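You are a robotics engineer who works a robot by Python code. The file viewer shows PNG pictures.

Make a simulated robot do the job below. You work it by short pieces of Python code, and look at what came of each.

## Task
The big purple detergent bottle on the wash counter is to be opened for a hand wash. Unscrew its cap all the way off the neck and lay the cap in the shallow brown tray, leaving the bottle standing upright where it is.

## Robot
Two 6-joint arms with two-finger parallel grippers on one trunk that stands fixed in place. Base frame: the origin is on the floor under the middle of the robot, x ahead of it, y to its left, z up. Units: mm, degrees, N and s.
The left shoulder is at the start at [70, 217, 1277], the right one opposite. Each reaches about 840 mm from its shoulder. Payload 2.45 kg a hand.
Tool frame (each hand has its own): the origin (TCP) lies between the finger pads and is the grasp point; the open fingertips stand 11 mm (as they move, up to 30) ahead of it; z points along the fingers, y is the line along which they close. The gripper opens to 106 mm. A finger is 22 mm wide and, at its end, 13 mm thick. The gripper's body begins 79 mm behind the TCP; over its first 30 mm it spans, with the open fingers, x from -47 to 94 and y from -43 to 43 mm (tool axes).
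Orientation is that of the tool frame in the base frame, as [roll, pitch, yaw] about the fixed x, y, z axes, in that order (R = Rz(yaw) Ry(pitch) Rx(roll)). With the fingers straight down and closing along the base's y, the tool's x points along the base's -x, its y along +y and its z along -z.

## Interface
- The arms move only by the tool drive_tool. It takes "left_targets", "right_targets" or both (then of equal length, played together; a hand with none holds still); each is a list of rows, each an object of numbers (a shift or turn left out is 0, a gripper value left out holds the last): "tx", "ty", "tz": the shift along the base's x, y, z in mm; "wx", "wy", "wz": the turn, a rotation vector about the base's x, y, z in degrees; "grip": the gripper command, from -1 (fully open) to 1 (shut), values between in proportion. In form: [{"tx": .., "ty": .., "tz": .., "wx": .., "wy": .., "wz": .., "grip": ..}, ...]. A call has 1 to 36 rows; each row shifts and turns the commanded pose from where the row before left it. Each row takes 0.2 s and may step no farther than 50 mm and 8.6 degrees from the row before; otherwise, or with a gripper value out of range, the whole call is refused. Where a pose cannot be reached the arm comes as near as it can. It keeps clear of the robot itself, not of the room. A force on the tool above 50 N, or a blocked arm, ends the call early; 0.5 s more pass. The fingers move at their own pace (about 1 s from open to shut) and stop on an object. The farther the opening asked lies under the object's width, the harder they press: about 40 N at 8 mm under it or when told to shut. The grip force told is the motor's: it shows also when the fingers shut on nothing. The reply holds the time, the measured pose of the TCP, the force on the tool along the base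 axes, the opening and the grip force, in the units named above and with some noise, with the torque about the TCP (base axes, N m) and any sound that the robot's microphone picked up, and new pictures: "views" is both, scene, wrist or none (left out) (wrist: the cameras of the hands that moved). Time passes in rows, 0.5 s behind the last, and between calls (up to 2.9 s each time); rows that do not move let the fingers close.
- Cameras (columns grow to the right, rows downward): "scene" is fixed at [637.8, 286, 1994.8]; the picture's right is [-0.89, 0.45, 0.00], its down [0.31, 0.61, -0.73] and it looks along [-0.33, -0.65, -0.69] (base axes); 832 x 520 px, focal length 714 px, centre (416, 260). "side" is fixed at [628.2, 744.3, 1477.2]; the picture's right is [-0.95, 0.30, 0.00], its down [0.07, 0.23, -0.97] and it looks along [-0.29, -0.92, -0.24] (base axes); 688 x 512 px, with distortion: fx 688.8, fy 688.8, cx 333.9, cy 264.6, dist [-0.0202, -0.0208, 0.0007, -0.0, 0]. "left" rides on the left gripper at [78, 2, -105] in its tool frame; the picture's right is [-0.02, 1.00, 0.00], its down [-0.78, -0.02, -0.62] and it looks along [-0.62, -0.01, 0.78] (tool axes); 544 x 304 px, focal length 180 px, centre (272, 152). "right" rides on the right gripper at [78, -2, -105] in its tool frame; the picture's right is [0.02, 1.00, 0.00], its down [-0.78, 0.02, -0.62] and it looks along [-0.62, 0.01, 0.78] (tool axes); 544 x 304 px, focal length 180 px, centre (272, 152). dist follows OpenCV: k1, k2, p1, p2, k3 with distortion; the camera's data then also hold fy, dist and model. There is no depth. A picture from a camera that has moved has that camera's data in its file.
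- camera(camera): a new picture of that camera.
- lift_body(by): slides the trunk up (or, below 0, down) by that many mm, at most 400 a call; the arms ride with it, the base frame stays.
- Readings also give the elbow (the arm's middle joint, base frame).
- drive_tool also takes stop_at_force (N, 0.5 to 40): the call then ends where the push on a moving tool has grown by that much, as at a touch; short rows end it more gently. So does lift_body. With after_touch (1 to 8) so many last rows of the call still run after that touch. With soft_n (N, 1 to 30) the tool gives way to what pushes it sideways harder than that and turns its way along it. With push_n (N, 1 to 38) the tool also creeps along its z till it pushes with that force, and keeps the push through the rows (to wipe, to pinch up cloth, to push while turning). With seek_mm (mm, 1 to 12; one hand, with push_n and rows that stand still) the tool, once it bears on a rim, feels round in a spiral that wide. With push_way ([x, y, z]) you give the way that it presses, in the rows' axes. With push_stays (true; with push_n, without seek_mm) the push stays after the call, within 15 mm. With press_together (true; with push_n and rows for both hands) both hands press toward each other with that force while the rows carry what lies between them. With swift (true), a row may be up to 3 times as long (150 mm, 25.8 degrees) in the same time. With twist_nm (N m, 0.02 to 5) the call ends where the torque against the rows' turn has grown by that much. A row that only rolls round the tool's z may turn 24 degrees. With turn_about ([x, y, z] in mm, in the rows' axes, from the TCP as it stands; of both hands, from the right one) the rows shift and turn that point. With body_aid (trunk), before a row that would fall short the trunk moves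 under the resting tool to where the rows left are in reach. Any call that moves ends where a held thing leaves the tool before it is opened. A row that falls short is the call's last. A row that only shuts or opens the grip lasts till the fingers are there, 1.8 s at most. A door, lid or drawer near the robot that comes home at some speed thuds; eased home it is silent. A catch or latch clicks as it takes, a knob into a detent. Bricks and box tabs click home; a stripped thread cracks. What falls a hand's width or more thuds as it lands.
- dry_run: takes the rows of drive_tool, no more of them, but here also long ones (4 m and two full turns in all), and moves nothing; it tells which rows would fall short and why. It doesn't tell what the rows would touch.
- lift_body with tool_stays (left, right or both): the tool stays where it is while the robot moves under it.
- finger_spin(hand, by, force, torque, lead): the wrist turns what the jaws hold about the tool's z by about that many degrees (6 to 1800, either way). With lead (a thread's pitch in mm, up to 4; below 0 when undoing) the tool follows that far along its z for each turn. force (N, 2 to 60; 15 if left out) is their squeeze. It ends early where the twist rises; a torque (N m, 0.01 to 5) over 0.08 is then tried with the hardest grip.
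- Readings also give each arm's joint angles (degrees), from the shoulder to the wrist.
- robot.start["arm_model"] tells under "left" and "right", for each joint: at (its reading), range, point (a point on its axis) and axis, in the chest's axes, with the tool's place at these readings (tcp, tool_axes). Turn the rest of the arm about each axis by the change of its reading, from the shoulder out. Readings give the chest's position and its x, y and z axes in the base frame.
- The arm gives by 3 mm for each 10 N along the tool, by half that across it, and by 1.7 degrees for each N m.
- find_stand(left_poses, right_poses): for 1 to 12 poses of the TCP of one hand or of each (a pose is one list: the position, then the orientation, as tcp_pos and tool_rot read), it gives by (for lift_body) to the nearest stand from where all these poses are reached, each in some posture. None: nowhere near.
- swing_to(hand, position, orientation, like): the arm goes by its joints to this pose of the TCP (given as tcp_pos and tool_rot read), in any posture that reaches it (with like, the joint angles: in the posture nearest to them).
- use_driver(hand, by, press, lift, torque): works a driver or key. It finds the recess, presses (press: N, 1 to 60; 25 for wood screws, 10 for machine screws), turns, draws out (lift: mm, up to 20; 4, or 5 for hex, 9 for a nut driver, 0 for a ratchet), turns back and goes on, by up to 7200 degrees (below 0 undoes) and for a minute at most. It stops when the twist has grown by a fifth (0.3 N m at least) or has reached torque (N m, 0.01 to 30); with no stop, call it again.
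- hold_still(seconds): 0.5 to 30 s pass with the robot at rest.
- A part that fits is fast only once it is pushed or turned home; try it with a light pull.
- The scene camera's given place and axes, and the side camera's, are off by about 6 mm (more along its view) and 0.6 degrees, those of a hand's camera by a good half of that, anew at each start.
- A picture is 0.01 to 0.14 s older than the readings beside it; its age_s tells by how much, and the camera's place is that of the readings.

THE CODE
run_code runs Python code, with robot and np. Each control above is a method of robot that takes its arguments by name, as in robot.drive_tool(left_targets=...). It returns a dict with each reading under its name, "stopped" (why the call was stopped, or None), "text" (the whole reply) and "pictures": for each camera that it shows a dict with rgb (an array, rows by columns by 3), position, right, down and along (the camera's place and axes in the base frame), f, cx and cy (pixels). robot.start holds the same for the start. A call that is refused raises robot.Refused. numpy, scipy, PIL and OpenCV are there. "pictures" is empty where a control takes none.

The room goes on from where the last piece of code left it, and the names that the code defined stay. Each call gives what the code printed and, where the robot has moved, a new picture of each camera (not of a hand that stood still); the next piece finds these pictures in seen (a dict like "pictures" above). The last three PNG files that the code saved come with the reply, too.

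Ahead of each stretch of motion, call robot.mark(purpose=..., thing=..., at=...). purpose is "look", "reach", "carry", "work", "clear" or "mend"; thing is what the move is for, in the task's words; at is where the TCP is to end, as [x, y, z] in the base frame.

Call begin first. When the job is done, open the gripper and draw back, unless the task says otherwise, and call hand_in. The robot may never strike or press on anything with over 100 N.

Request:
begin()

```text
The code runs in /workdir/runs/start0.
clock: 0.0
left_tcp_pos: [401.7, 337.7, 1264.5]
left_tool_rot: [-180.0, 0.0, -180.0]
left_contact_force: [-0.3, 0.6, 0.0]
left_ft_torque: [0.01, -0.01, 0.02]
left_gripper_width: 105.8
left_finger_force: 0.0
left_joint angles: [4.1, 146.6, 0.0, 109.3, 145.8, -78.0, 10.7]
left_elbow: [82.9, 379.0, 1526.9]
right_tcp_pos: [321.7, -385.6, 1370.2]
right_tool_rot: [-180.0, 0.1, 179.9]
right_contact_force: [-0.3, 0.6, -0.8]
right_ft_torque: [-0.02, -0.01, -0.03]
right_gripper_width: 106.0
right_finger_force: 0.1
right_joint angles: [22.9, 138.5, 0.0, 102.8, 141.2, -103.0, 8.7]
right_elbow: [12.0, -413.2, 1493.8]
trunk travel left (down, up): [-749.0, 191.0]
chest position: [2.3, -0.2, 1276.4]
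chest axes: [[1.0, 0.0, -0.0016], [0.0, 1.0, 0.0002], [0.0016, -0.0002, 1.0]]
at 0 s; pictures: scene, right, left, side
```

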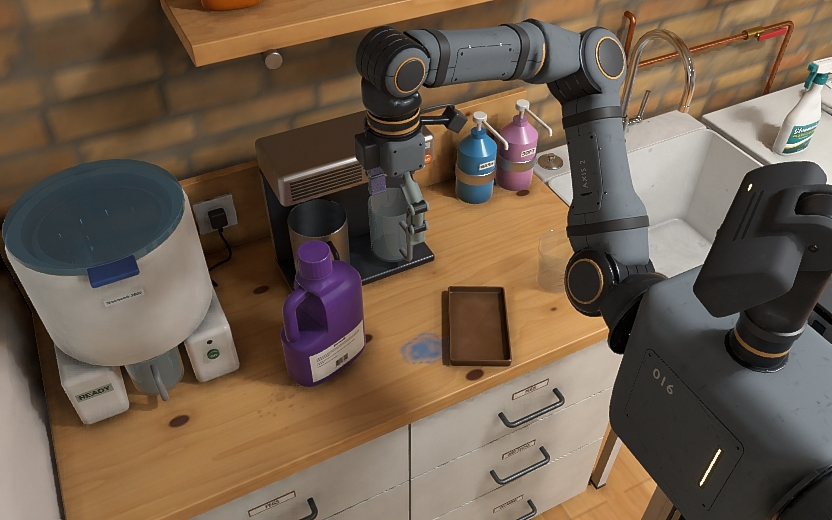

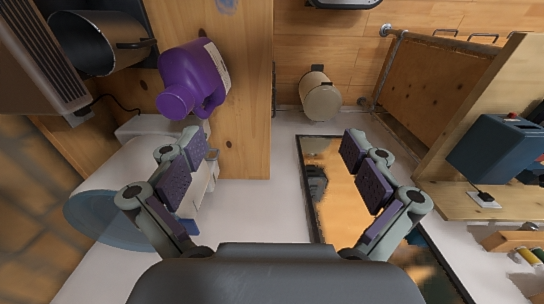

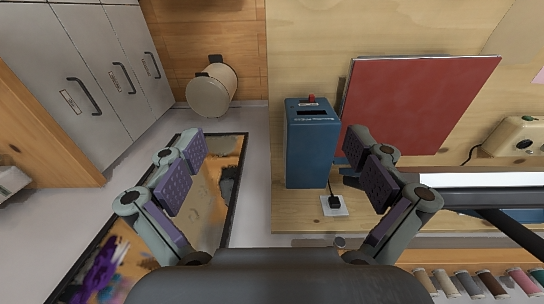

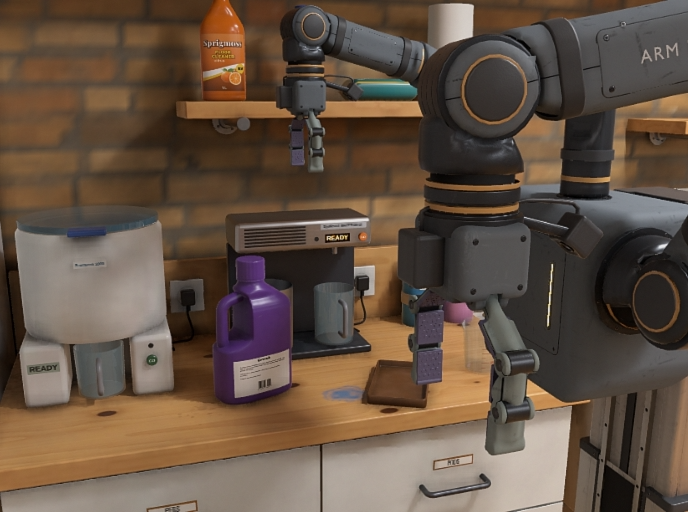

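```python
import numpy as np, cv2, json
from PIL import Image
S=robot.start
print(S.keys())
for k,p in S['pictures'].items():
    print(k,{a:(b if a!='rgb' else b.shape) for a,b in p.items()})
print(json.dumps(S['arm_model'],default=str))
def crop(p,box,s,name):
    im=Image.fromarray(p['rgb']).crop(box); im=im.resize((int(im.width*s),int(im.height*s)),Image.BICUBIC); im.save(name)
P0=S['pictures']
crop(P0['scene'],(260,210,540,410),4,'a.png')
crop(P0['side'],(190,230,450,430),4,'b.png')
crop(P0['right'],(130,0,290,140),6,'c.png')
```

```text
dict_keys(['stopped', 'text', 'clock', 'left_tcp_pos', 'left_tool_rot', 'left_contact_force', 'left_ft_torque', 'left_gripper_width', 'left_finger_force', 'left_joint angles', 'left_elbow', 'right_tcp_pos', 'right_tool_rot', 'right_contact_force', 'right_ft_torque', 'right_gripper_width', 'right_finger_force', 'right_joint angles', 'right_elbow', 'trunk travel left (down, up)', 'chest position', 'chest axes', 'pictures', 'arm_model'])
scene {'position': array([ 637.8,  286. , 1994.8]), 'right': array([-0.8923,  0.4514,  0.    ]), 'down': array([ 0.3108,  0.6143, -0.7253]), 'along': array([-0.3274, -0.6472, -0.6884]), 'f': 714.3, 'cx': 416.0, 'cy': 260.0, 'age_s': 0.067, 'rgb': (520, 832, 3)}
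right {'position': array([ 243.8, -388.1, 1475.7]), 'right': array([-0.0222,  0.9998,  0.001 ]), 'down': array([0.784 , 0.0169, 0.6205]), 'along': array([ 0.6204,  0.0145, -0.7842]), 'f': 179.8, 'cx': 272.0, 'cy': 152.0, 'age_s': 0.081, 'rgb': (304, 544, 3)}
left {'position': array([ 324.3,  338. , 1369.5]), 'right': array([ 2.110e-02,  9.998e-01, -6.000e-04]), 'down': array([ 0.7834, -0.0163,  0.6214]), 'along': array([ 0.6213, -0.0136, -0.7835]), 'f': 179.8, 'cx': 272.0, 'cy': 152.0, 'age_s': 0.064, 'rgb': (304, 544, 3)}
side {'position': array([ 628.2,  744.3, 1477.2]), 'right': array([-0.953 ,  0.3028,  0.    ]), 'down': array([ 0.0736,  0.2315, -0.97  ]), 'along': array([-0.2937, -0.9245, -0.2429]), 'f': 688.8, 'cx': 333.9, 'cy': 264.6, 'fy': 688.8, 'dist': array([-0.0202, -0.0208,  0.0007, -0.    ,  0.    ]), 'model': 'radial', 'age_s': 0.09, 'rgb': (512, 688, 3)}
{"left": {"at": [4.12, 146.56, 0.0, 109.26, 145.83, -78.02, 10.7], "range": [[-66.0, 170.0], [-23.0, 147.0], [0.0, 0.0], [2.0, 144.0], [-164.0, 164.0], [-115.0, 55.0], [-172.0, 172.0]], "point": [[68.0, 147.9, 0.5], [68.0, 217.0, 0.5], [62.5, 266.2, 74.8], [79.2, 381.0, 250.3], [186.5, 377.6, 253.1], [397.3, 337.8, 208.1], [397.4, 337.7, 153.1]], "axis": [[0.0, -1.0, 0.0002], [0.9973, 0.0, 0.0735], [0.0, 0.0, 0.0], [0.0405, 0.8344, -0.5497], [-0.9617, 0.1818, 0.2051], [-0.1858, -0.9826, 0.0], [-0.0025, 0.0004, 1.0]], "slides": [false, false, false, false, false, false, false], "tcp": [397.8, 337.7, -8.9], "tool_axes": [[-1.0, 0.0001, -0.0025], [0.0001, 1.0, -0.0004], [0.0025, -0.0004, -1.0]]}, "right": {"at": [22.9, 138.5, 0.0, 102.8, 141.19, -103.04, 8.67], "range": [[-66.0, 170.0], [-23.0, 147.0], [0.0, 0.0], [2.0, 144.0], [-164.0, 164.0], [-115.0, 55.0], [-172.0, 172.0]], "point": [[68.0, -147.4, 0.6],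 [68.0, -216.4, 0.6], [41.8, -275.6, 62.2], [8.1, -413.6, 217.4], [105.0, -417.5, 263.3], [316.0, -385.3, 313.4], [316.2, -385.3, 258.4]], "axis": [[0.0, -1.0, 0.0002], [-0.9206, -0.0001, -0.3906], [0.0, 0.0, 0.0], [-0.2588, 0.7491, 0.6099], [0.9625, 0.1469, 0.2281], [0.1507, -0.9886, 0.0005], [0.0026, -0.0002, -1.0]], "slides": [false, false, false, false, false, false, false], "tcp": [316.6, -385.4, 96.4], "tool_axes": [[-1.0, -0.0001, -0.0026], [-0.0001, 1.0, -0.0002], [0.0026, -0.0002, -1.0]]}}
at 0 s; pictures: a.png, b.png, c.png
```

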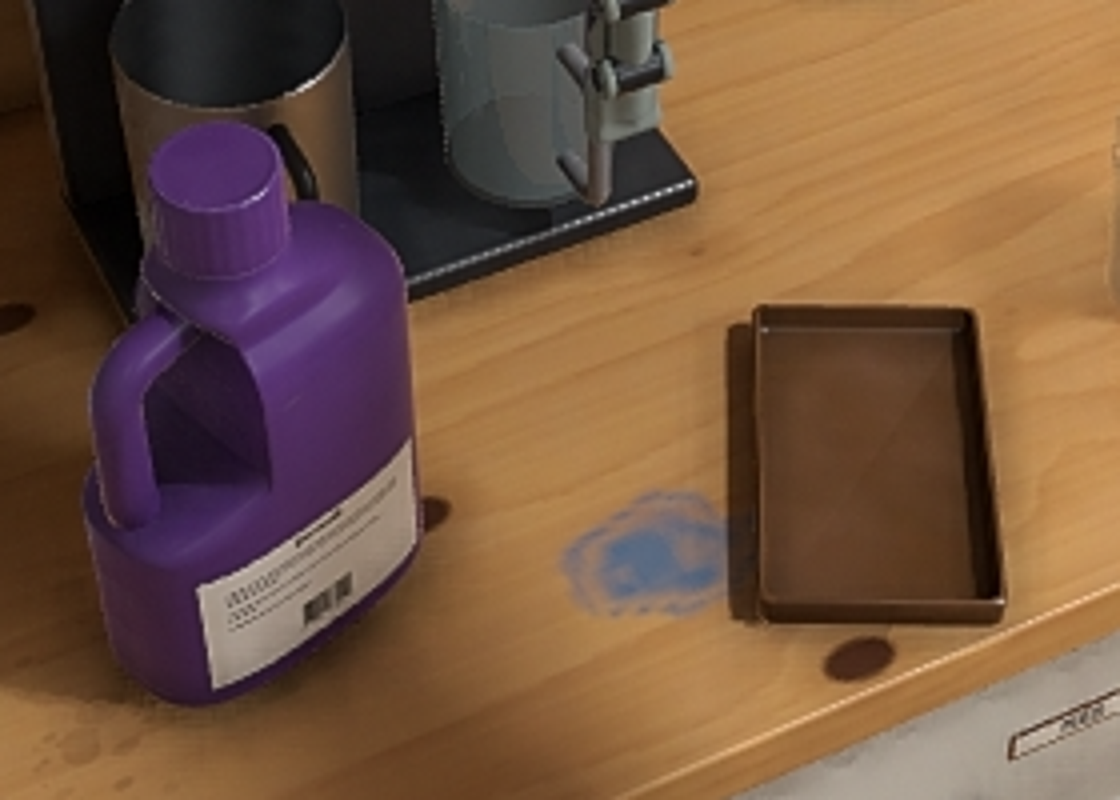

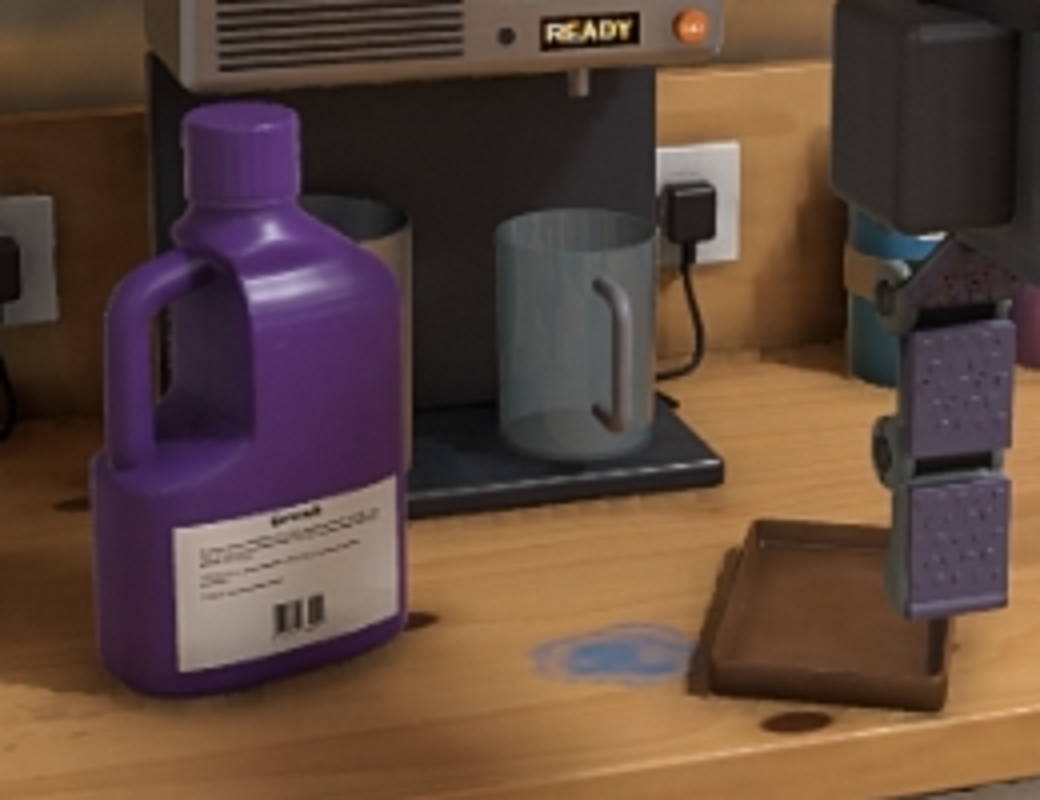

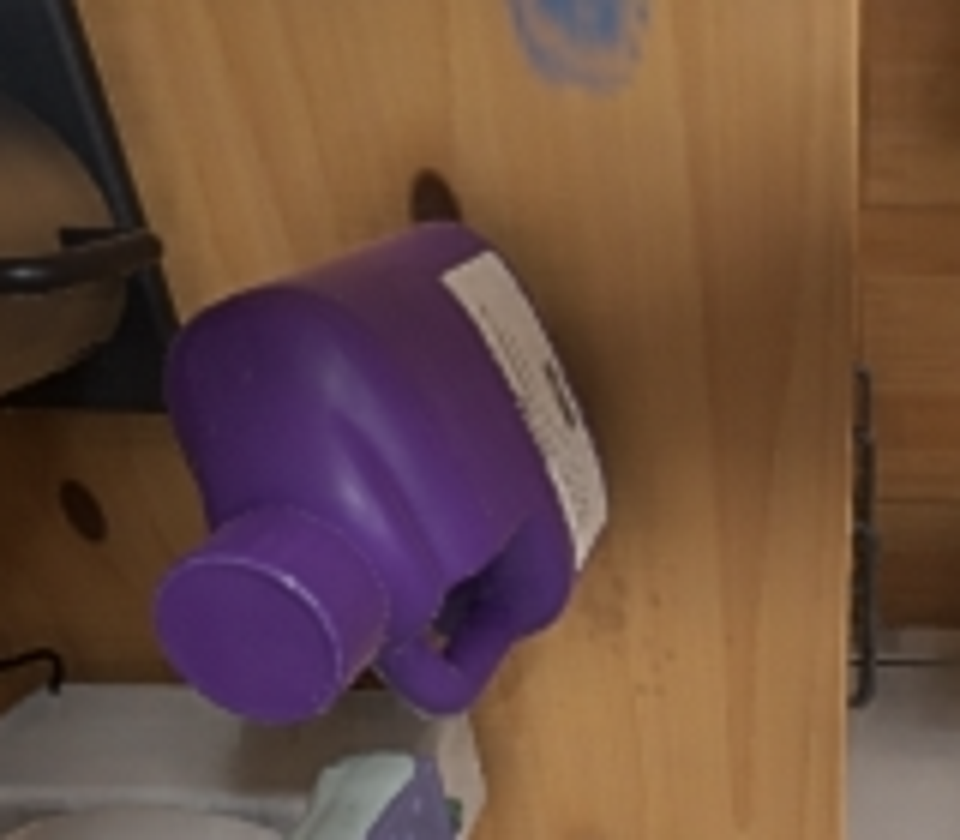

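```python
from scipy.spatial.transform import Rotation as Rot
from scipy.optimize import least_squares
np.set_printoptions(precision=1,suppress=True,linewidth=150)
def ray(p,u,v):
    if 'dist' in p:
        K=np.array([[p['f'],0,p['cx']],[0,p['fy'],p['cy']],[0,0,1]])
        x,y=cv2.undistortPoints(np.array([[[u,v]]],float),K,np.array(p['dist']))[0,0]
    else: x,y=(u-p['cx'])/p['f'],(v-p['cy'])/p['f']
    d=p['along']+x*p['right']+y*p['down']; return np.array(p['position'],float),d/np.linalg.norm(d)
def proj(p,X):
    X=np.atleast_2d(X)-p['position']; z=X@p['along']; x=X@p['right']/z; y=X@p['down']/z
    if 'dist' in p:
        k1,k2,p1,p2,k3=p['dist']; r=x*x+y*y; q=1+k1*r+k2*r*r+k3*r**3
        x,y=x*q+2*p1*x*y+p2*(r+2*x*x), y*q+p1*(r+2*y*y)+2*p2*x*y
    return np.c_[p['cx']+p['f']*x,p['cy']+p['f']*y]
def tri(obs):
    A=np.zeros((3,3));b=np.zeros(3);R=[ray(*o) for o in obs]
    for o,d in R:
        M=np.eye(3)-np.outer(d,d);A+=M;b+=M@o
    X=np.linalg.solve(A,b)
    return X,np.array([np.linalg.norm(np.cross(X-o,d)) for o,d in R])
def onz(p,u,v,z):
    o,d=ray(p,u,v);return o+d*(z-o[2])/d[2]
sc,sd,rc=P0['scene'],P0['side'],P0['right']
A=lambda x,y:(sc,260+x/4,210+y/4); B=lambda x,y:(sd,190+x/4,230+y/4); C=lambda x,y:(rc,130+x/6,y/6)
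print('cap top',tri([A(215,165),B(242,117),C(248,638)]))
print('cap top',tri([A(215,165),B(242,117)]))
print('knot',tri([A(859,659),B(796,721)]))
print('knot2',tri([A(430,514),B(414,621),C(436,200)]))
print('stain',tri([A(650,560),B(620,656),C(580,10)]))
print('label TL',tri([A(199,586),B(175,529),C(578,570)]))
print('label TR',tri([A(411,438),B(394,475),C(442,274)]))
print('label BL',tri([A(213,689),B(179,673),C(606,520)]))
print('label BR',tri([A(417,545),B(396,614),C(490,251)]))
print('tray FL',tri([A(762,601),B(712,668)]))
print('tray FR',tri([A(1005,602),B(947,679)]))
print('tray BL',tri([A(755,307),B(753,521)]))
print('notch',tri([A(271,489),B(252,438)]))
crop(sc,(270,230,380,395),7,'a.png')
crop(sd,(200,245,310,415),7,'b.png')
crop(sc,(0,0,832,520),2,'c.png')
```

```text
cap top (array([ 387.8, -580. , 1160. ]), array([12.4,  8.2,  7.3]))
cap top (array([ 379.6, -613.6, 1145. ]), array([3.6, 3.6]))
knot (array([ 138.3, -438.3,  854.4]), array([2.3, 2.3]))
knot2 (array([ 299.1, -588.4,  873.9]), array([12.8,  6.8,  7.4]))
stain (array([ 218.8, -506.6,  880.4]), array([12.9, 13.9, 12. ]))
label TL (array([ 437.4, -521.1,  970.1]), array([12.5,  8.1,  6.8]))
label TR (array([ 315.9, -560.9,  968.8]), array([12.4,  6.8,  7.2]))
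label BL (array([ 438.6, -521.2,  893.8]), array([12.5,  8.5,  6.7]))
label BR (array([ 316.8, -561. ,  891.2]), array([11.7,  7. ,  6.5]))
tray FL (array([ 168.1, -482.8,  867.7]), array([3.3, 3.3]))
tray FR (array([  62.9, -424.2,  872.7]), array([3.1, 3.1]))
tray BL (array([  73.6, -664.8,  867.3]), array([2.1, 2.1]))
notch (array([ 389.7, -557.7,  991.7]), array([3.5, 3.5]))
at 0 s; pictures: a.png, b.png, c.png
```

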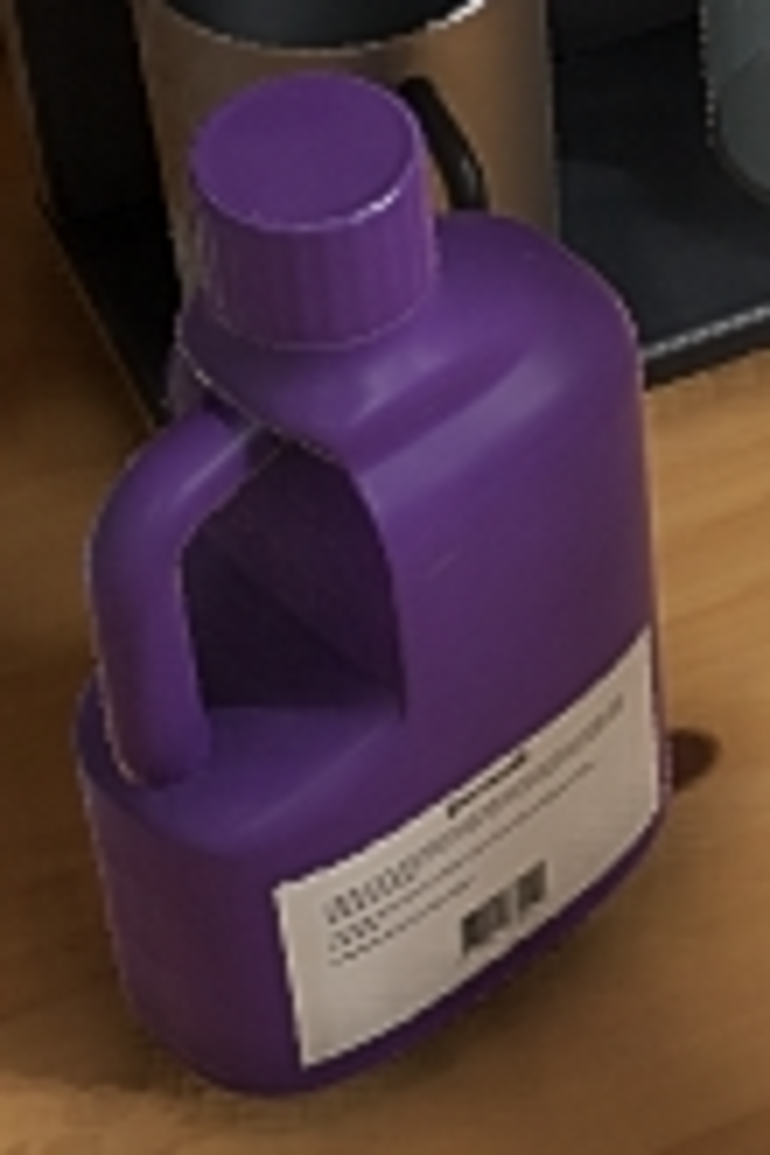

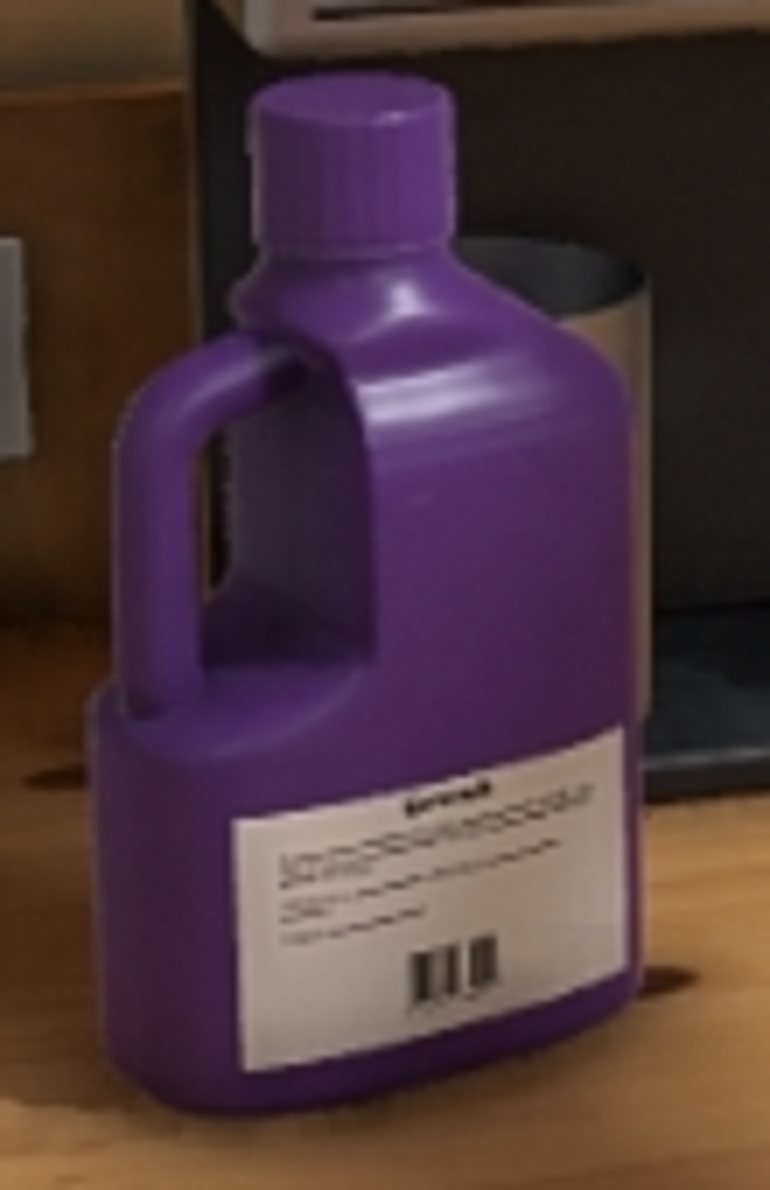

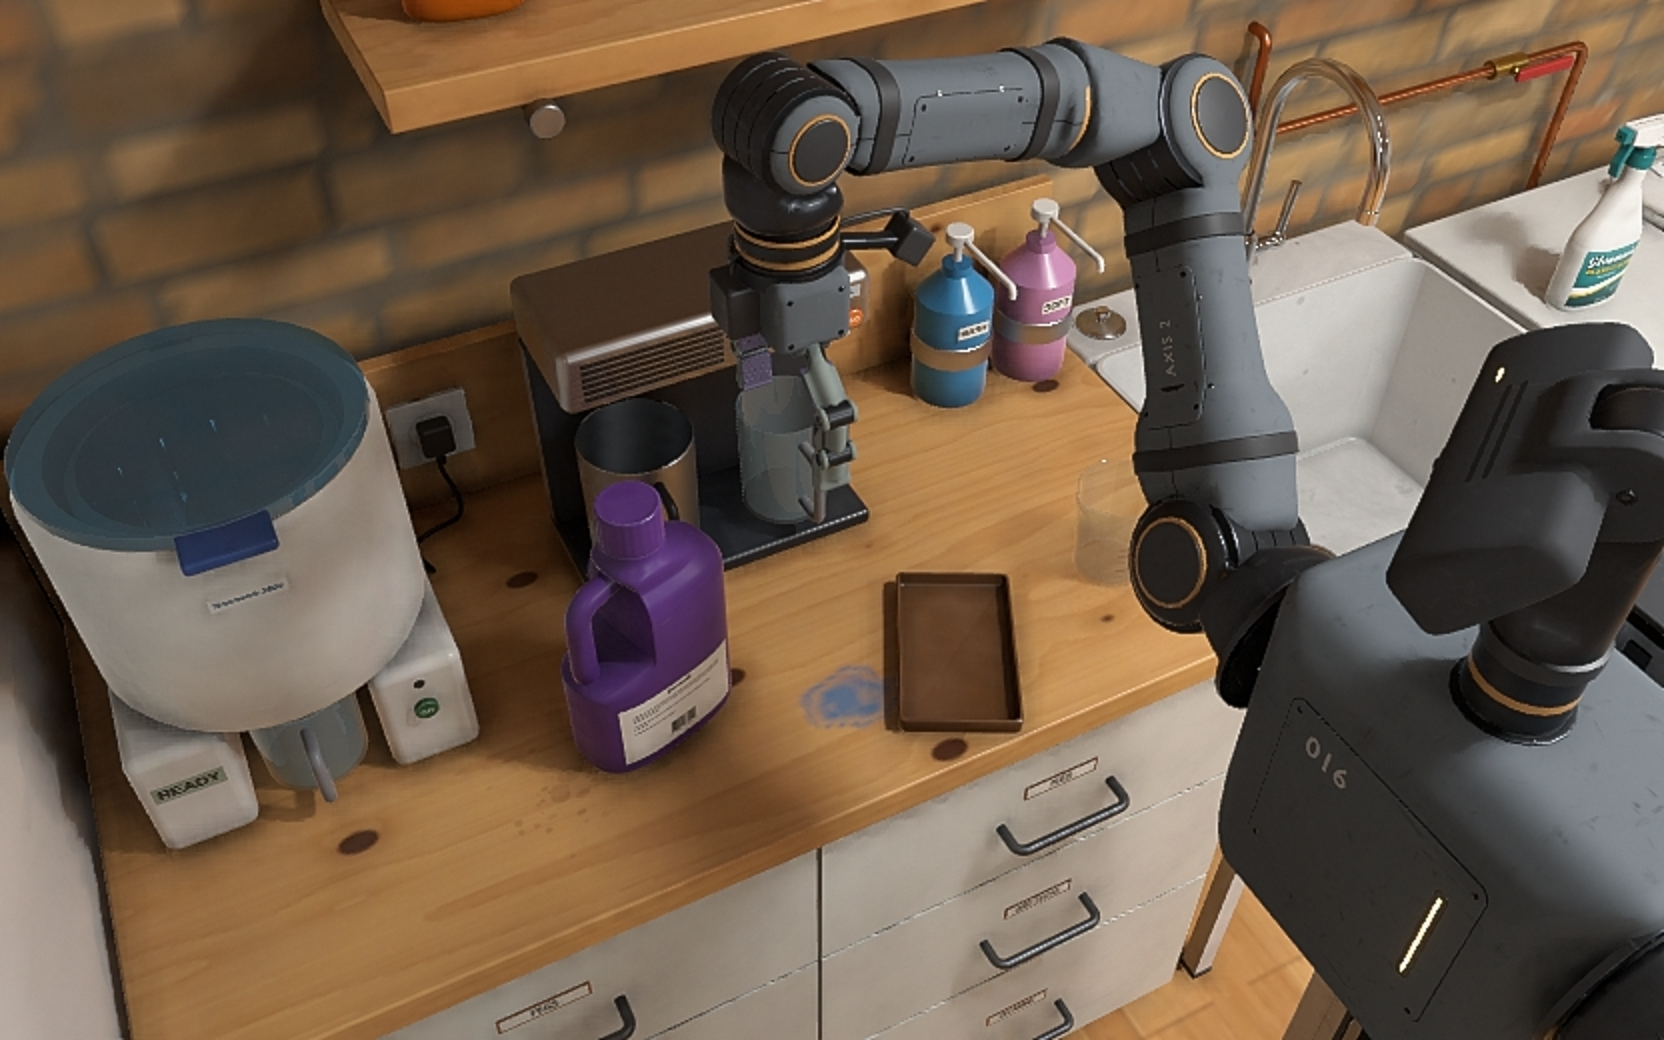

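```python
AM=S['arm_model']
def fk(hand,q,st=None,pts=False):
    st=st or S
    m=AM[hand];T=np.eye(4);PP=[]
    for i in range(7):
        a=np.array(m['axis'][i]);p=np.array(m['point'][i])
        PP.append(T[:3,:3]@p+T[:3,3])
        if np.linalg.norm(a)<.5: continue
        R=Rot.from_rotvec(a/np.linalg.norm(a)*np.radians(q[i]-m['at'][i])).as_matrix()
        M=np.eye(4);M[:3,:3]=R;M[:3,3]=p-R@p;T=T@M
    CA=np.array(st['chest axes']).T;cp=np.array(st['chest position'])
    pos=CA@(T[:3,:3]@np.array(m['tcp'])+T[:3,3])+cp
    R=CA@T[:3,:3]@np.array(m['tool_axes']).T
    if pts: return pos,R,np.array([CA@x+cp for x in PP])
    return pos,R
for h in('left','right'):
    print(fk(h,S[h+'_joint angles'],pts=True))
# farthest right the left TCP can go
from scipy.optimize import minimize
bnds=[tuple(r) for r in AM['left']['range']]
best=None
rng=np.random.default_rng(0)
for t in range(8):
    r=minimize(lambda q:fk('left',q)[0][1],[rng.uniform(*b) for b in bnds],bounds=bnds)
    if best is None or r.fun<best.fun:best=r
print('left min y',best.fun,best.x)
for pose in ([450,-550,1040,90,0,20],[440,-515,950,90,0,10]):
    try: print(robot.find_stand(left_poses=[pose])['text'])
    except Exception as e: print(e)
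print(robot.find_stand(right_poses=[[388,-580,1140,180,0,180],[388,-580,1220,180,0,180],[70,-520,900,180,0,180]])['text'])
def draw(p,pts,box,s,name,lines=()):
    im=np.array(Image.fromarray(p['rgb']).crop(box).resize((int((box[2]-box[0])*s),int((box[3]-box[1])*s)),Image.BICUBIC))
    if len(pts):
        for u,v in proj(p,pts): cv2.circle(im,(int((u-box[0])*s),int((v-box[1])*s)),3,(0,255,0),-1)
    for L in lines:
        uv=((proj(p,L)-box[:2])*s).astype(np.int32);cv2.polylines(im,[uv],False,(0,255,0),1)
    Image.fromarray(im).save(name)
def Rof(st,h): return Rot.from_euler('xyz',st[h+'_tool_rot'],degrees=True).as_matrix()
def handpts(st,h):
    R=Rof(st,h);t=np.array(st[h+'_tcp_pos']);w=st[h+'_gripper_width']/2
    L=[[x,y,11] for x in(-11,11) for y in(-w,w)]+[[0,0,0],[0,0,-79],[0,0,-162],[0,0,-217],[78,0,-105]]
    return np.array(L)@R.T+t
draw(sc,handpts(S,'right'),(340,20,480,280),4,'a.png')
draw(sd,np.r_[handpts(S,'right'),handpts(S,'left')],(260,0,620,470),3,'b.png')
draw(rc,handpts(S,'right')[:5],(90,80,460,280),4,'c.png')
```

```text
(array([ 400. ,  337.5, 1266.7]), array([[-1.,  0.,  0.],
       [ 0.,  1.,  0.],
       [-0.,  0., -1.]]), array([[  70.3,  147.7, 1276.8],
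       [  70.3,  216.8, 1276.8],
       [  64.9,  265.9, 1351.2],
       [  82. ,  380.6, 1526.8],
       [ 189.3,  377.1, 1529.3],
       [ 400. ,  337.3, 1483.7],
       [ 399.9,  337.3, 1428.7]]))
(array([ 319.2, -385.6, 1372.2]), array([[-1.,  0.,  0.],
       [ 0.,  1.,  0.],
       [-0.,  0., -1.]]), array([[  70.3, -147.6, 1276.9],
       [  70.3, -216.6, 1276.8],
       [  44.2, -275.8, 1338.5],
       [  10.7, -413.8, 1493.7],
       [ 107.7, -417.8, 1539.4],
       [ 318.8, -385.6, 1589.2],
       [ 318.9, -385.5, 1534.2]]))
left min y -242.94452148493772 [ 84.3 -23.    0.    5.2  87.8 -67.1  36.7]
by: None
by: None
by: None
at 0 s; pictures: scene, side, a.png, b.png, c.png
```

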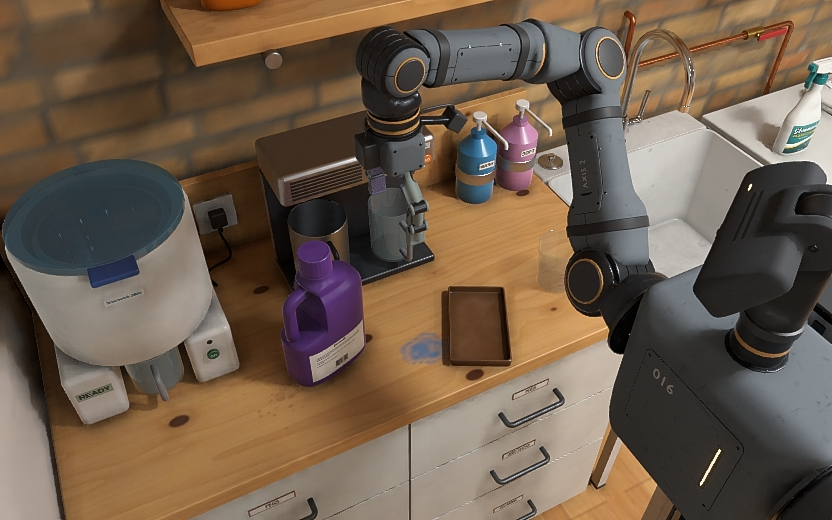

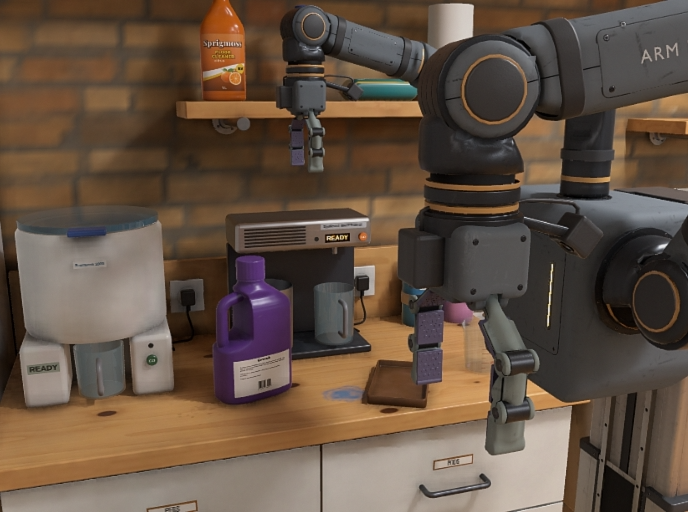

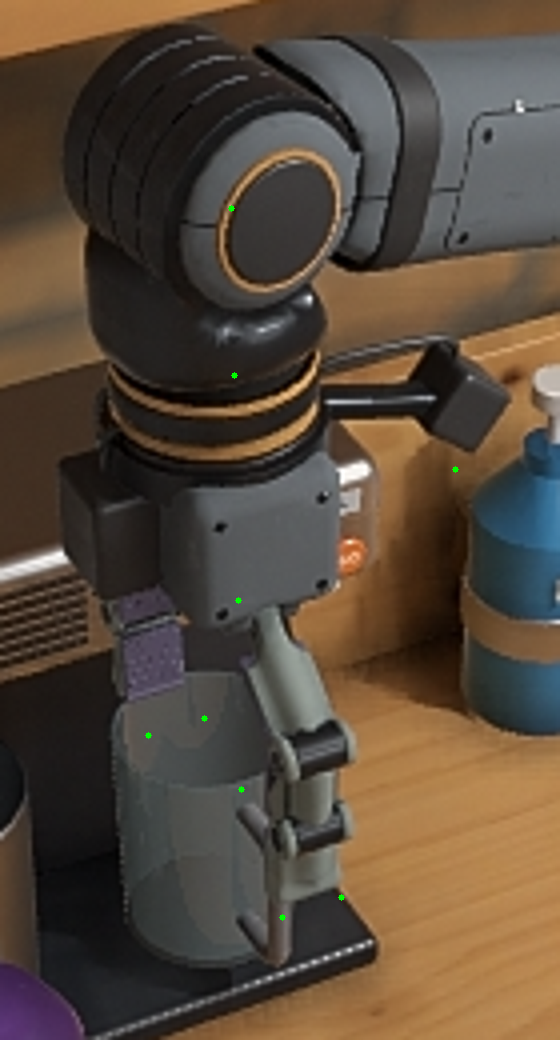

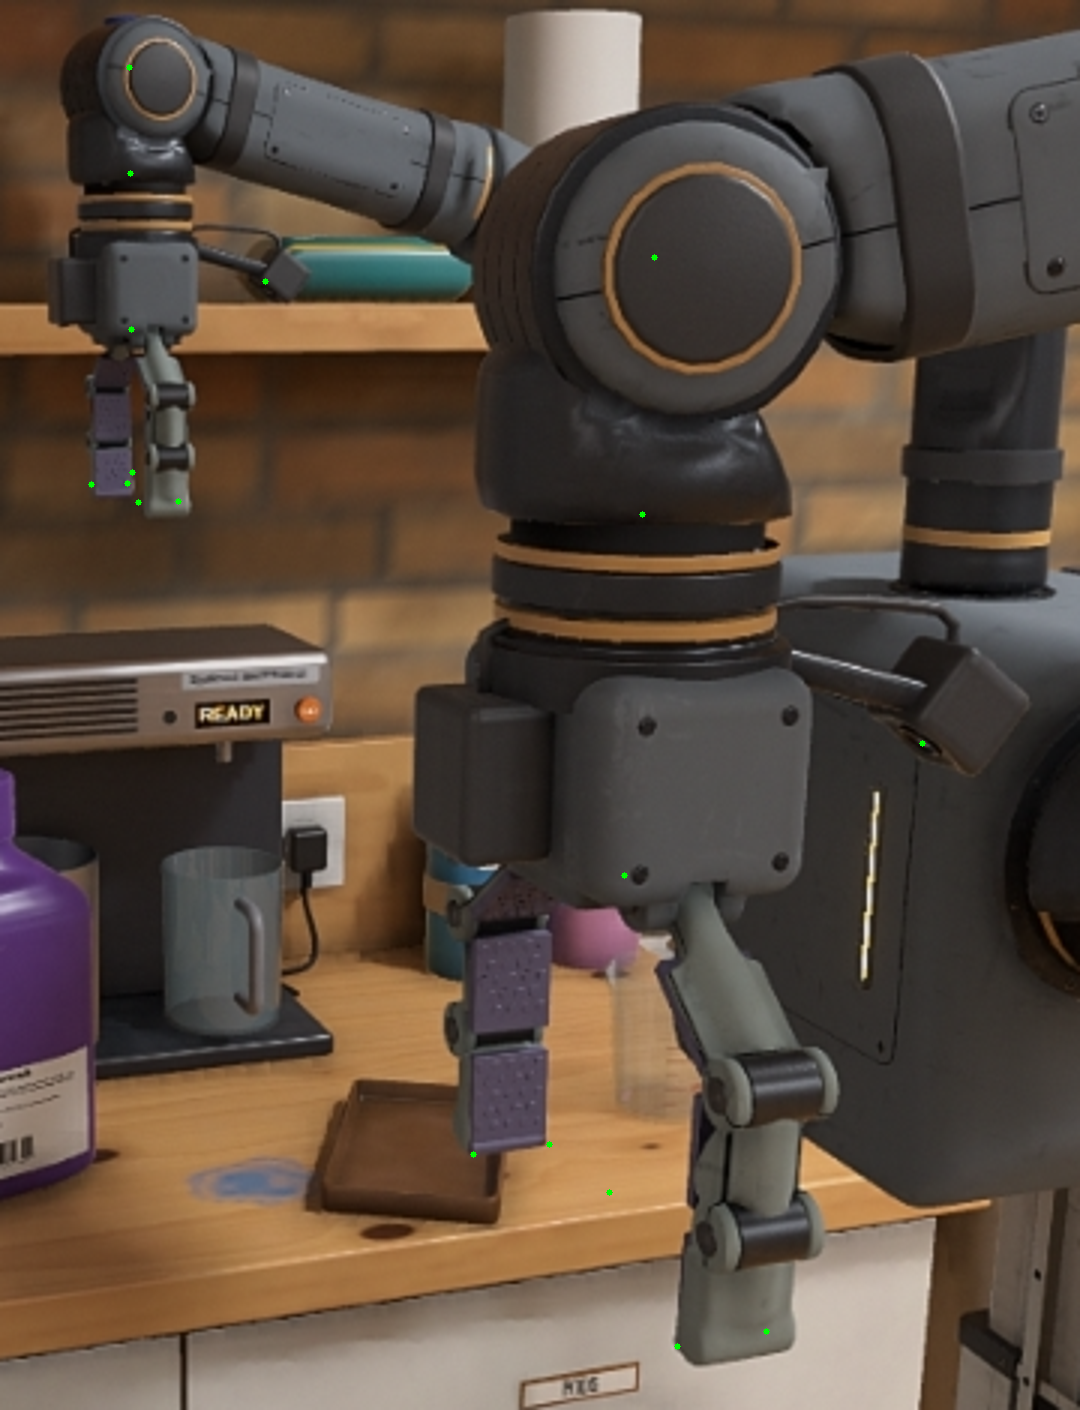

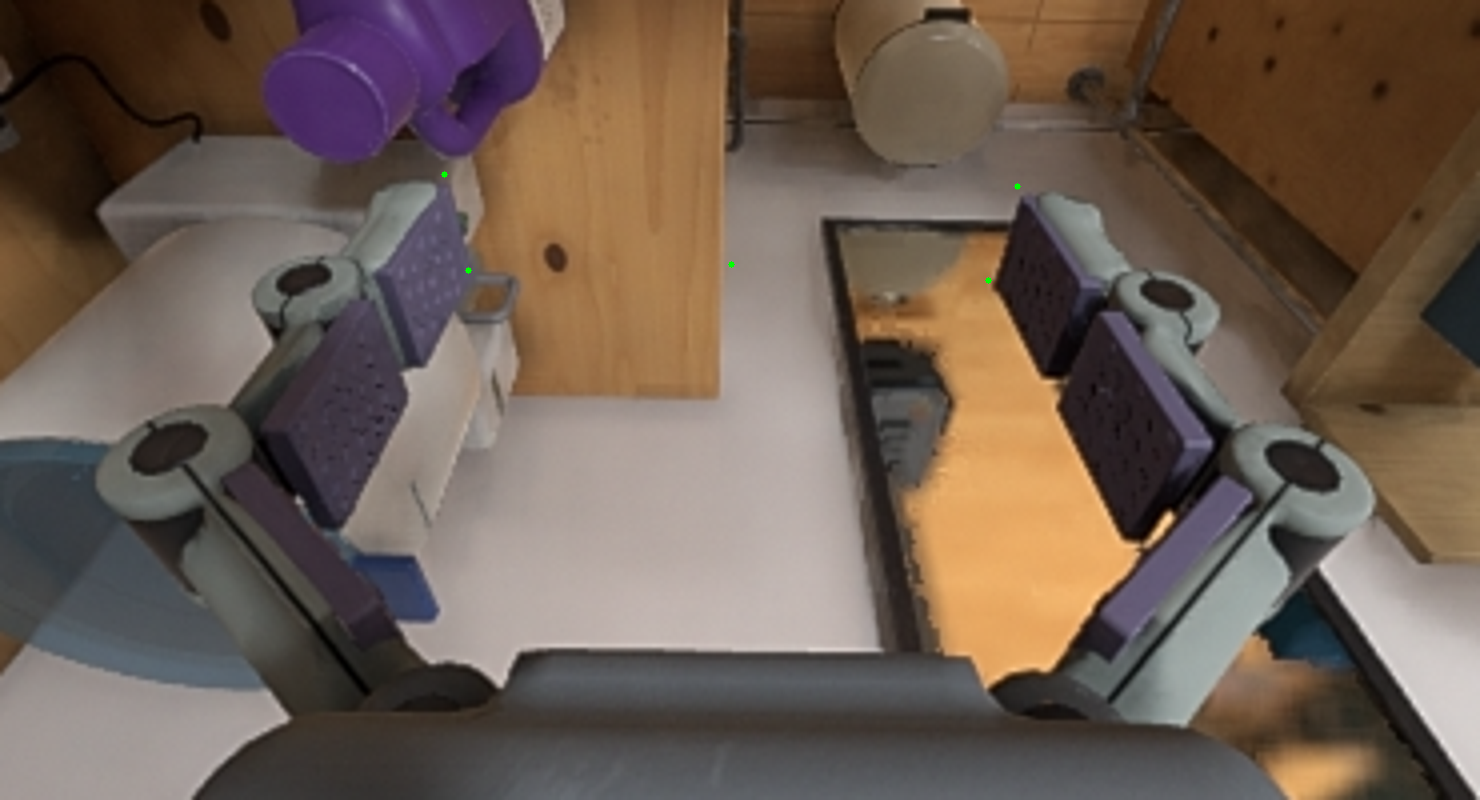

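```python
a4=lambda x,y:(340+x/4,20+y/4); b3=lambda x,y:(260+x/3,y/3); c4=lambda x,y:(90+x/4,80+y/4)
a7=lambda x,y:(270+x/7,230+y/7); b7=lambda x,y:(200+x/7,245+y/7)
def hp(st,h,l): return Rof(st,h)@np.array(l,float)+np.array(st[h+'_tcp_pos'])
known=[('scene',hp(S,'right',[-10.5,-53,10.5]),a4(127,697)),('scene',hp(S,'right',[10.5,-53,10.5]),a4(184,683)),
('side',hp(S,'right',[-10.5,-53,10.5]),b3(96,495)),('side',hp(S,'right',[10.5,-53,10.5]),b3(133,493)),
('side',hp(S,'left',[-10.5,-53,10.5]),b3(472,1152)),('side',hp(S,'left',[10.5,-53,10.5]),b3(547,1145)),
('right',hp(S,'right',[10,-53,10.5]),c4(445,184)),('right',hp(S,'right',[-10,-53,10.5]),c4(468,268)),
('right',hp(S,'right',[10,53,10.5]),c4(1026,196)),('right',hp(S,'right',[-10,53,10.5]),c4(996,284))]
tracks={
'cap':{'scene':a7(307,150),'side':b7(352,101),'right':C(248,638)[1:]},
'knot':{'scene':A(859,659)[1:],'side':B(796,721)[1:]},
'knot3':{'scene':(358/2,842/2),'side':(106.5,413.8),'right':c4(555,257)},
'knot4':{'scene':(521/2,580/2),'right':C(83,510)[1:]},
'lTL':{'scene':a7(276,885),'side':b7(234,821)},
'lTR':{'scene':a7(650,625),'side':b7(621,725),'right':C(442,274)[1:]},
'lBL':{'scene':a7(303,1066),'side':b7(243,1072),'right':C(606,520)[1:]},
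'lBR':{'scene':a7(659,812),'side':b7(625,969),'right':C(490,251)[1:]},
'tFL':{'scene':A(762,601)[1:],'side':B(712,668)[1:]},
'tFR':{'scene':A(1005,602)[1:],'side':B(947,679)[1:]},
'tBL':{'scene':A(755,307)[1:],'side':B(753,521)[1:]},
'notch':{'scene':a7(404,716),'side':b7(376,664)},
'shelf':{'scene':(393/2,132/2),'side':(187,119)},
'button':{'scene':a4(348,556),'side':B(692,25)[1:]},
'go':{'scene':(426/2,707/2),'side':(152,360.5)},
}
def adj(p,d):
    R=Rot.from_rotvec(np.radians(d[3:])).as_matrix();q=dict(p)
    q['position']=p['position']+d[:3]
    for k in('right','down','along'):q[k]=R@p[k]
    return q
names=['scene','side','right'];tn=list(tracks)
X0=np.array([tri([(P0[c],*uv) for c,uv in tracks[t].items()])[0] for t in tn])
def res(x):
    cams={n:adj(P0[n],x[6*i:6*i+6]) for i,n in enumerate(names)};X=dict(zip(tn,x[18:].reshape(-1,3)));r=[]
    for i,n in enumerate(names):
        k=.55 if n=='right' else 1
        r+=list(x[6*i:6*i+3]/(5*k))+list(x[6*i+3:6*i+6]/(.45*k))
    for c,Xk,uv in known:r+=list((proj(cams[c],Xk)[0]-uv)/1.0)
    for t in tn:
        for c,uv in tracks[t].items():r+=list((proj(cams[c],X[t])[0]-uv)/.6)
    r+=[X['knot'][2]-X['knot3'][2],X['knot'][2]-X['knot4'][2],X['tFL'][2]-X['tFR'][2],X['tFL'][2]-X['tBL'][2],X['lTL'][2]-X['lTR'][2],X['lBL'][2]-X['lBR'][2]]
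    return np.array(r)
o=least_squares(res,np.r_[np.zeros(18),X0.ravel()],loss='soft_l1')
print(np.round(o.x[:18].reshape(3,6),2).tolist(),np.sqrt(np.mean(o.fun**2)))
XX=dict(zip(tn,o.x[18:].reshape(-1,3)))
for t in tn:print(t,XX[t])
dcam={n:o.x[6*i:6*i+6] for i,n in enumerate(names)}
SC,SD,RC=[adj(P0[n],dcam[n]) for n in names]
zc=XX['cap'][2];zt=XX['knot'][2]
print('cap dia',np.linalg.norm(onz(SC,*a7(190,160),zc)-onz(SC,*a7(424,145),zc)), np.linalg.norm(onz(SD,*b7(251,101),zc)-onz(SD,*b7(455,101),zc)))
for n,uv in dict(FL=A(762,601),FR=A(1005,602),BL=A(755,307),BR=A(976,309)).items():print(n,onz(SC,*uv[1:],XX['tFL'][2]))
print('machine top front left',tri([(SC,555/2,355/2),(SD,235,224)]))
print('machine top back left',tri([(SC,511/2,280/2),(SD,226,215)]))
print('tab',tri([(SC,228/2,550/2),(SD,87,233)]))
print('edge',onz(RC,*c4(722,100),zt),onz(RC,*c4(719,397),zt),onz(SC,*A(700,765)[1:],zt))
print('beaker',onz(SC,1112/2,560/2,zt))
```

```text
[[-4.17, 0.15, -6.86, 0.52, -0.0, -0.04], [0.49, 6.94, 0.11, -0.31, 0.02, 0.19], [0.2, -0.59, -1.46, -0.09, -0.04, 0.04]] 0.41291332117276713
cap [ 388.1 -571.5 1161.9]
knot [ 152.  -405.6  876.9]
knot3 [ 683.2 -556.9  876.8]
knot4 [ 448.6 -805.5  876.9]
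lTL [ 437.8 -515.3  971.1]
lTR [ 316.5 -553.5  971.3]
lBL [ 438.4 -515.1  894.7]
lBR [ 317.6 -553.   894.5]
tFL [ 182.7 -445.4  893.4]
tFR [  78.3 -393.   893.7]
tBL [  92.2 -619.9  893.5]
notch [ 396.1 -520.9 1010.5]
shelf [ 479.4 -770.2 1430.9]
button [  96.3 -719.5 1162.2]
go [ 589.4 -613.8  955. ]
cap dia 55.99514414775506 58.05258408526319
FL [ 183.1 -446.   893.4]
FR [  78.7 -392.9  893.4]
BL [  91.5 -619.8  893.4]
BR [ -12.7 -565.9  893.4]
machine top front left (array([ 389.2, -738.7, 1204.1]), array([0.1, 0.1]))
machine top back left (array([ 388.3, -871.4, 1202.8]), array([0.4, 0.4]))
tab (array([ 692.1, -585.4, 1231.1]), array([0.9, 0.9]))
edge [ 506.8 -388.3  876.9] [ 884.8 -385.2  876.9] [ 248.4 -386.   876.9]
beaker [-135.5 -546.5  876.9]
at 0 s; pictures: none, as the robot has not moved
```

```python
idx=[0,1,3,4,5,6]
lo=np.array(AM['right']['range'])[idx,0];hi=np.array(AM['right']['range'])[idx,1]
def full(x): q=np.zeros(7);q[idx]=x;return q
def Rdown(yaw): return Rot.from_euler('xyz',[180,0,yaw],degrees=True).as_matrix()
def ik(pos,R,q0,dz=0,st=None,bounded=True):
    def f(x):
        p,Rr=fk('right',full(x),st);return np.r_[p+[0,0,dz]-pos,200*Rot.from_matrix(Rr@R.T).as_rotvec()]
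    x0=np.array(q0)[idx]
    r=least_squares(f,np.clip(x0,lo+.01,hi-.01),bounds=(lo,hi),max_nfev=40) if bounded else least_squares(f,x0,max_nfev=40)
    return full(r.x),np.linalg.norm(r.fun)
q0=S['right_joint angles']
for name,pos in(('above',[388,-571,1215]),('cap',[388,-571,1145]),('tray hi',[85,-506,1000]),('tray',[85,-506,905]),('tray2',[100,-475,905]),('tray3',[70,-540,905])):
    for dz in(100,0,-100,-200,-300):
        q,e=ik(np.array(pos),Rdown(180),q0,dz,bounded=False)
        ok=np.all(q[idx]>=lo)&np.all(q[idx]<=hi)
        print(name,dz,q,round(e,1),ok,'elbow',fk('right',q,pts=True)[2][3]+[0,0,dz])
for p in([388,-571,1145,180,0,180],[85,-506,905,180,0,180],[85,-506,905,180,0,90]):
    print(p,robot.find_stand(right_poses=[p])['text'])
```

```text
above 100 [   9.4   90.     0.    84.3   89.4 -102.9   -5.7] 17.4 True elbow [  99.4 -514.3 1381.6]
above 0 [  15.1  100.7    0.    84.    99.1 -106.1   -6.1] 0.0 True elbow [  84.4 -509.1 1338. ]
above -100 [   1.5  124.9    0.    70.8  122.9 -102.3  -16.1] 0.0 True elbow [  95.4 -460.9 1347.7]
above -200 [ -11.4  139.2    0.    46.1  136.4 -111.9  -29.2] 0.0 True elbow [ 143.7 -411.  1292. ]
above -300 [ -27.2  148.     0.    10.9  140.9 -125.8  -43.8] 27.7 False elbow [ 211.9 -374.5 1187.8]
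cap 100 [ -2.7  90.    0.   84.1  90.7 -91.6  -5.9] 20.2 True elbow [  99.8 -514.3 1375.4]
cap 0 [  14.5   90.     0.    84.5   88.8 -107.2   -5.6] 13.2 True elbow [  98.9 -514.3 1284.2]
cap -100 [   9.2  110.4    0.    80.8  108.8 -102.3   -8.8] 0.0 True elbow [  82.9 -495.5 1284.2]
cap -200 [  -1.6  129.7    0.    65.   127.5 -104.1  -19.6] 0.0 True elbow [ 105.3 -445.7 1266. ]
cap -300 [ -18.9  142.8    0.    32.2  139.7 -117.8  -35.3] 0.0 False elbow [ 174.9 -396.5 1191.7]
tray hi 100 [-69.4  90.    0.  127.1  34.5 -74.8  63.6] 161.7 False elbow [  80.5 -514.3 1349.2]
tray hi 0 [-82.7 270.    0.  176.9  -6.9 -53.  270.2] 188.8 False elbow [  74.    81.1 1247.6]
tray hi -100 [  0.1 270.3   0.  186.7  93.5  55.3  82.2] 185.1 False elbow [  99.8   81.1 1175.2]
tray hi -200 [  67.2   90.6    0.   129.2  150.2 -155.6   67.3] 206.1 False elbow [  78.9 -514.3 1105.3]
tray hi -300 [  84.7   90.     0.    98.9  156.2 -171.8   66.5] 112.2 False elbow [  73.  -514.3 1006.3]
tray 100 [-80.4  90.1   0.  104.8  38.4 -28.9  53.4] 95.7 False elbow [  75.8 -514.3 1347.9]
tray 0 [-69.2  90.    0.  128.2  34.2 -76.6  64.4] 164.4 False elbow [  80.8 -514.3 1249.3]
tray -100 [-82.2 270.    0.  177.5  -7.3 -53.5 270.2] 188.3 False elbow [  74.3   81.1 1147.6]
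tray -200 [  17.6  -89.7    0.   186.6   76.1 -306.7   82.4] 185.1 False elbow [  98.8   81.1 1084.5]
tray -300 [  69.5   89.8    0.   124.3  150.7 -158.4   66.7] 202.4 False elbow [  81.9 -514.3 1004.1]
tray2 100 [-78.   90.    0.  114.3  29.6 -40.1  63.3] 86.5 False elbow [  76.4 -514.3 1348. ]
tray2 0 [-67.6  89.9   0.  134.5  32.4 -79.6  67.9] 148.6 False elbow [  81.3 -514.3 1249.5]
tray2 -100 [ -55.1   89.8    0.   155.6   39.6 -109.1   75.3] 187.6 False elbow [  86.2 -514.3 1152. ]
tray2 -200 [  24.1  -89.7    0.   184.9   69.  -303.2   84.5] 162.0 False elbow [  97.8   81.1 1087.7]
tray2 -300 [  63.4   90.     0.   142.1  150.2 -147.    72.7] 179.8 False elbow [  83.6 -514.3 1003.2]
tray3 100 [-92.1  88.1   0.   79.8  16.9  21.6  71.5] 93.6 False elbow [  59.6 -514.1 1347.7]
tray3 0 [-59.9  91.3   0.  102.5  72.2 -67.9  23.4] 175.9 True elbow [  90.9 -514.2 1254.7]
tray3 -100 [ -43.1   88.6    0.   118.5   67.2 -101.7   36.4] 229.2 True elbow [  86.8 -514.2 1151.3]
tray3 -200 [  -3.8   84.8    0.    86.2   86.9 -132.6   -0.9] 252.3 False elbow [  98. -513. 1048.]
tray3 -300 [  83.4   88.8    0.    69.6   38.3 -172.6  -51.4] 200.5 False elbow [  80.1 -514.2 1005.4]
[388, -571, 1145, 180, 0, 180] by: -100.0
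[85, -506, 905, 180, 0, 180] by: None
[85, -506, 905, 180, 0, 90] by: None
at 0 s; pictures: scene, side
```

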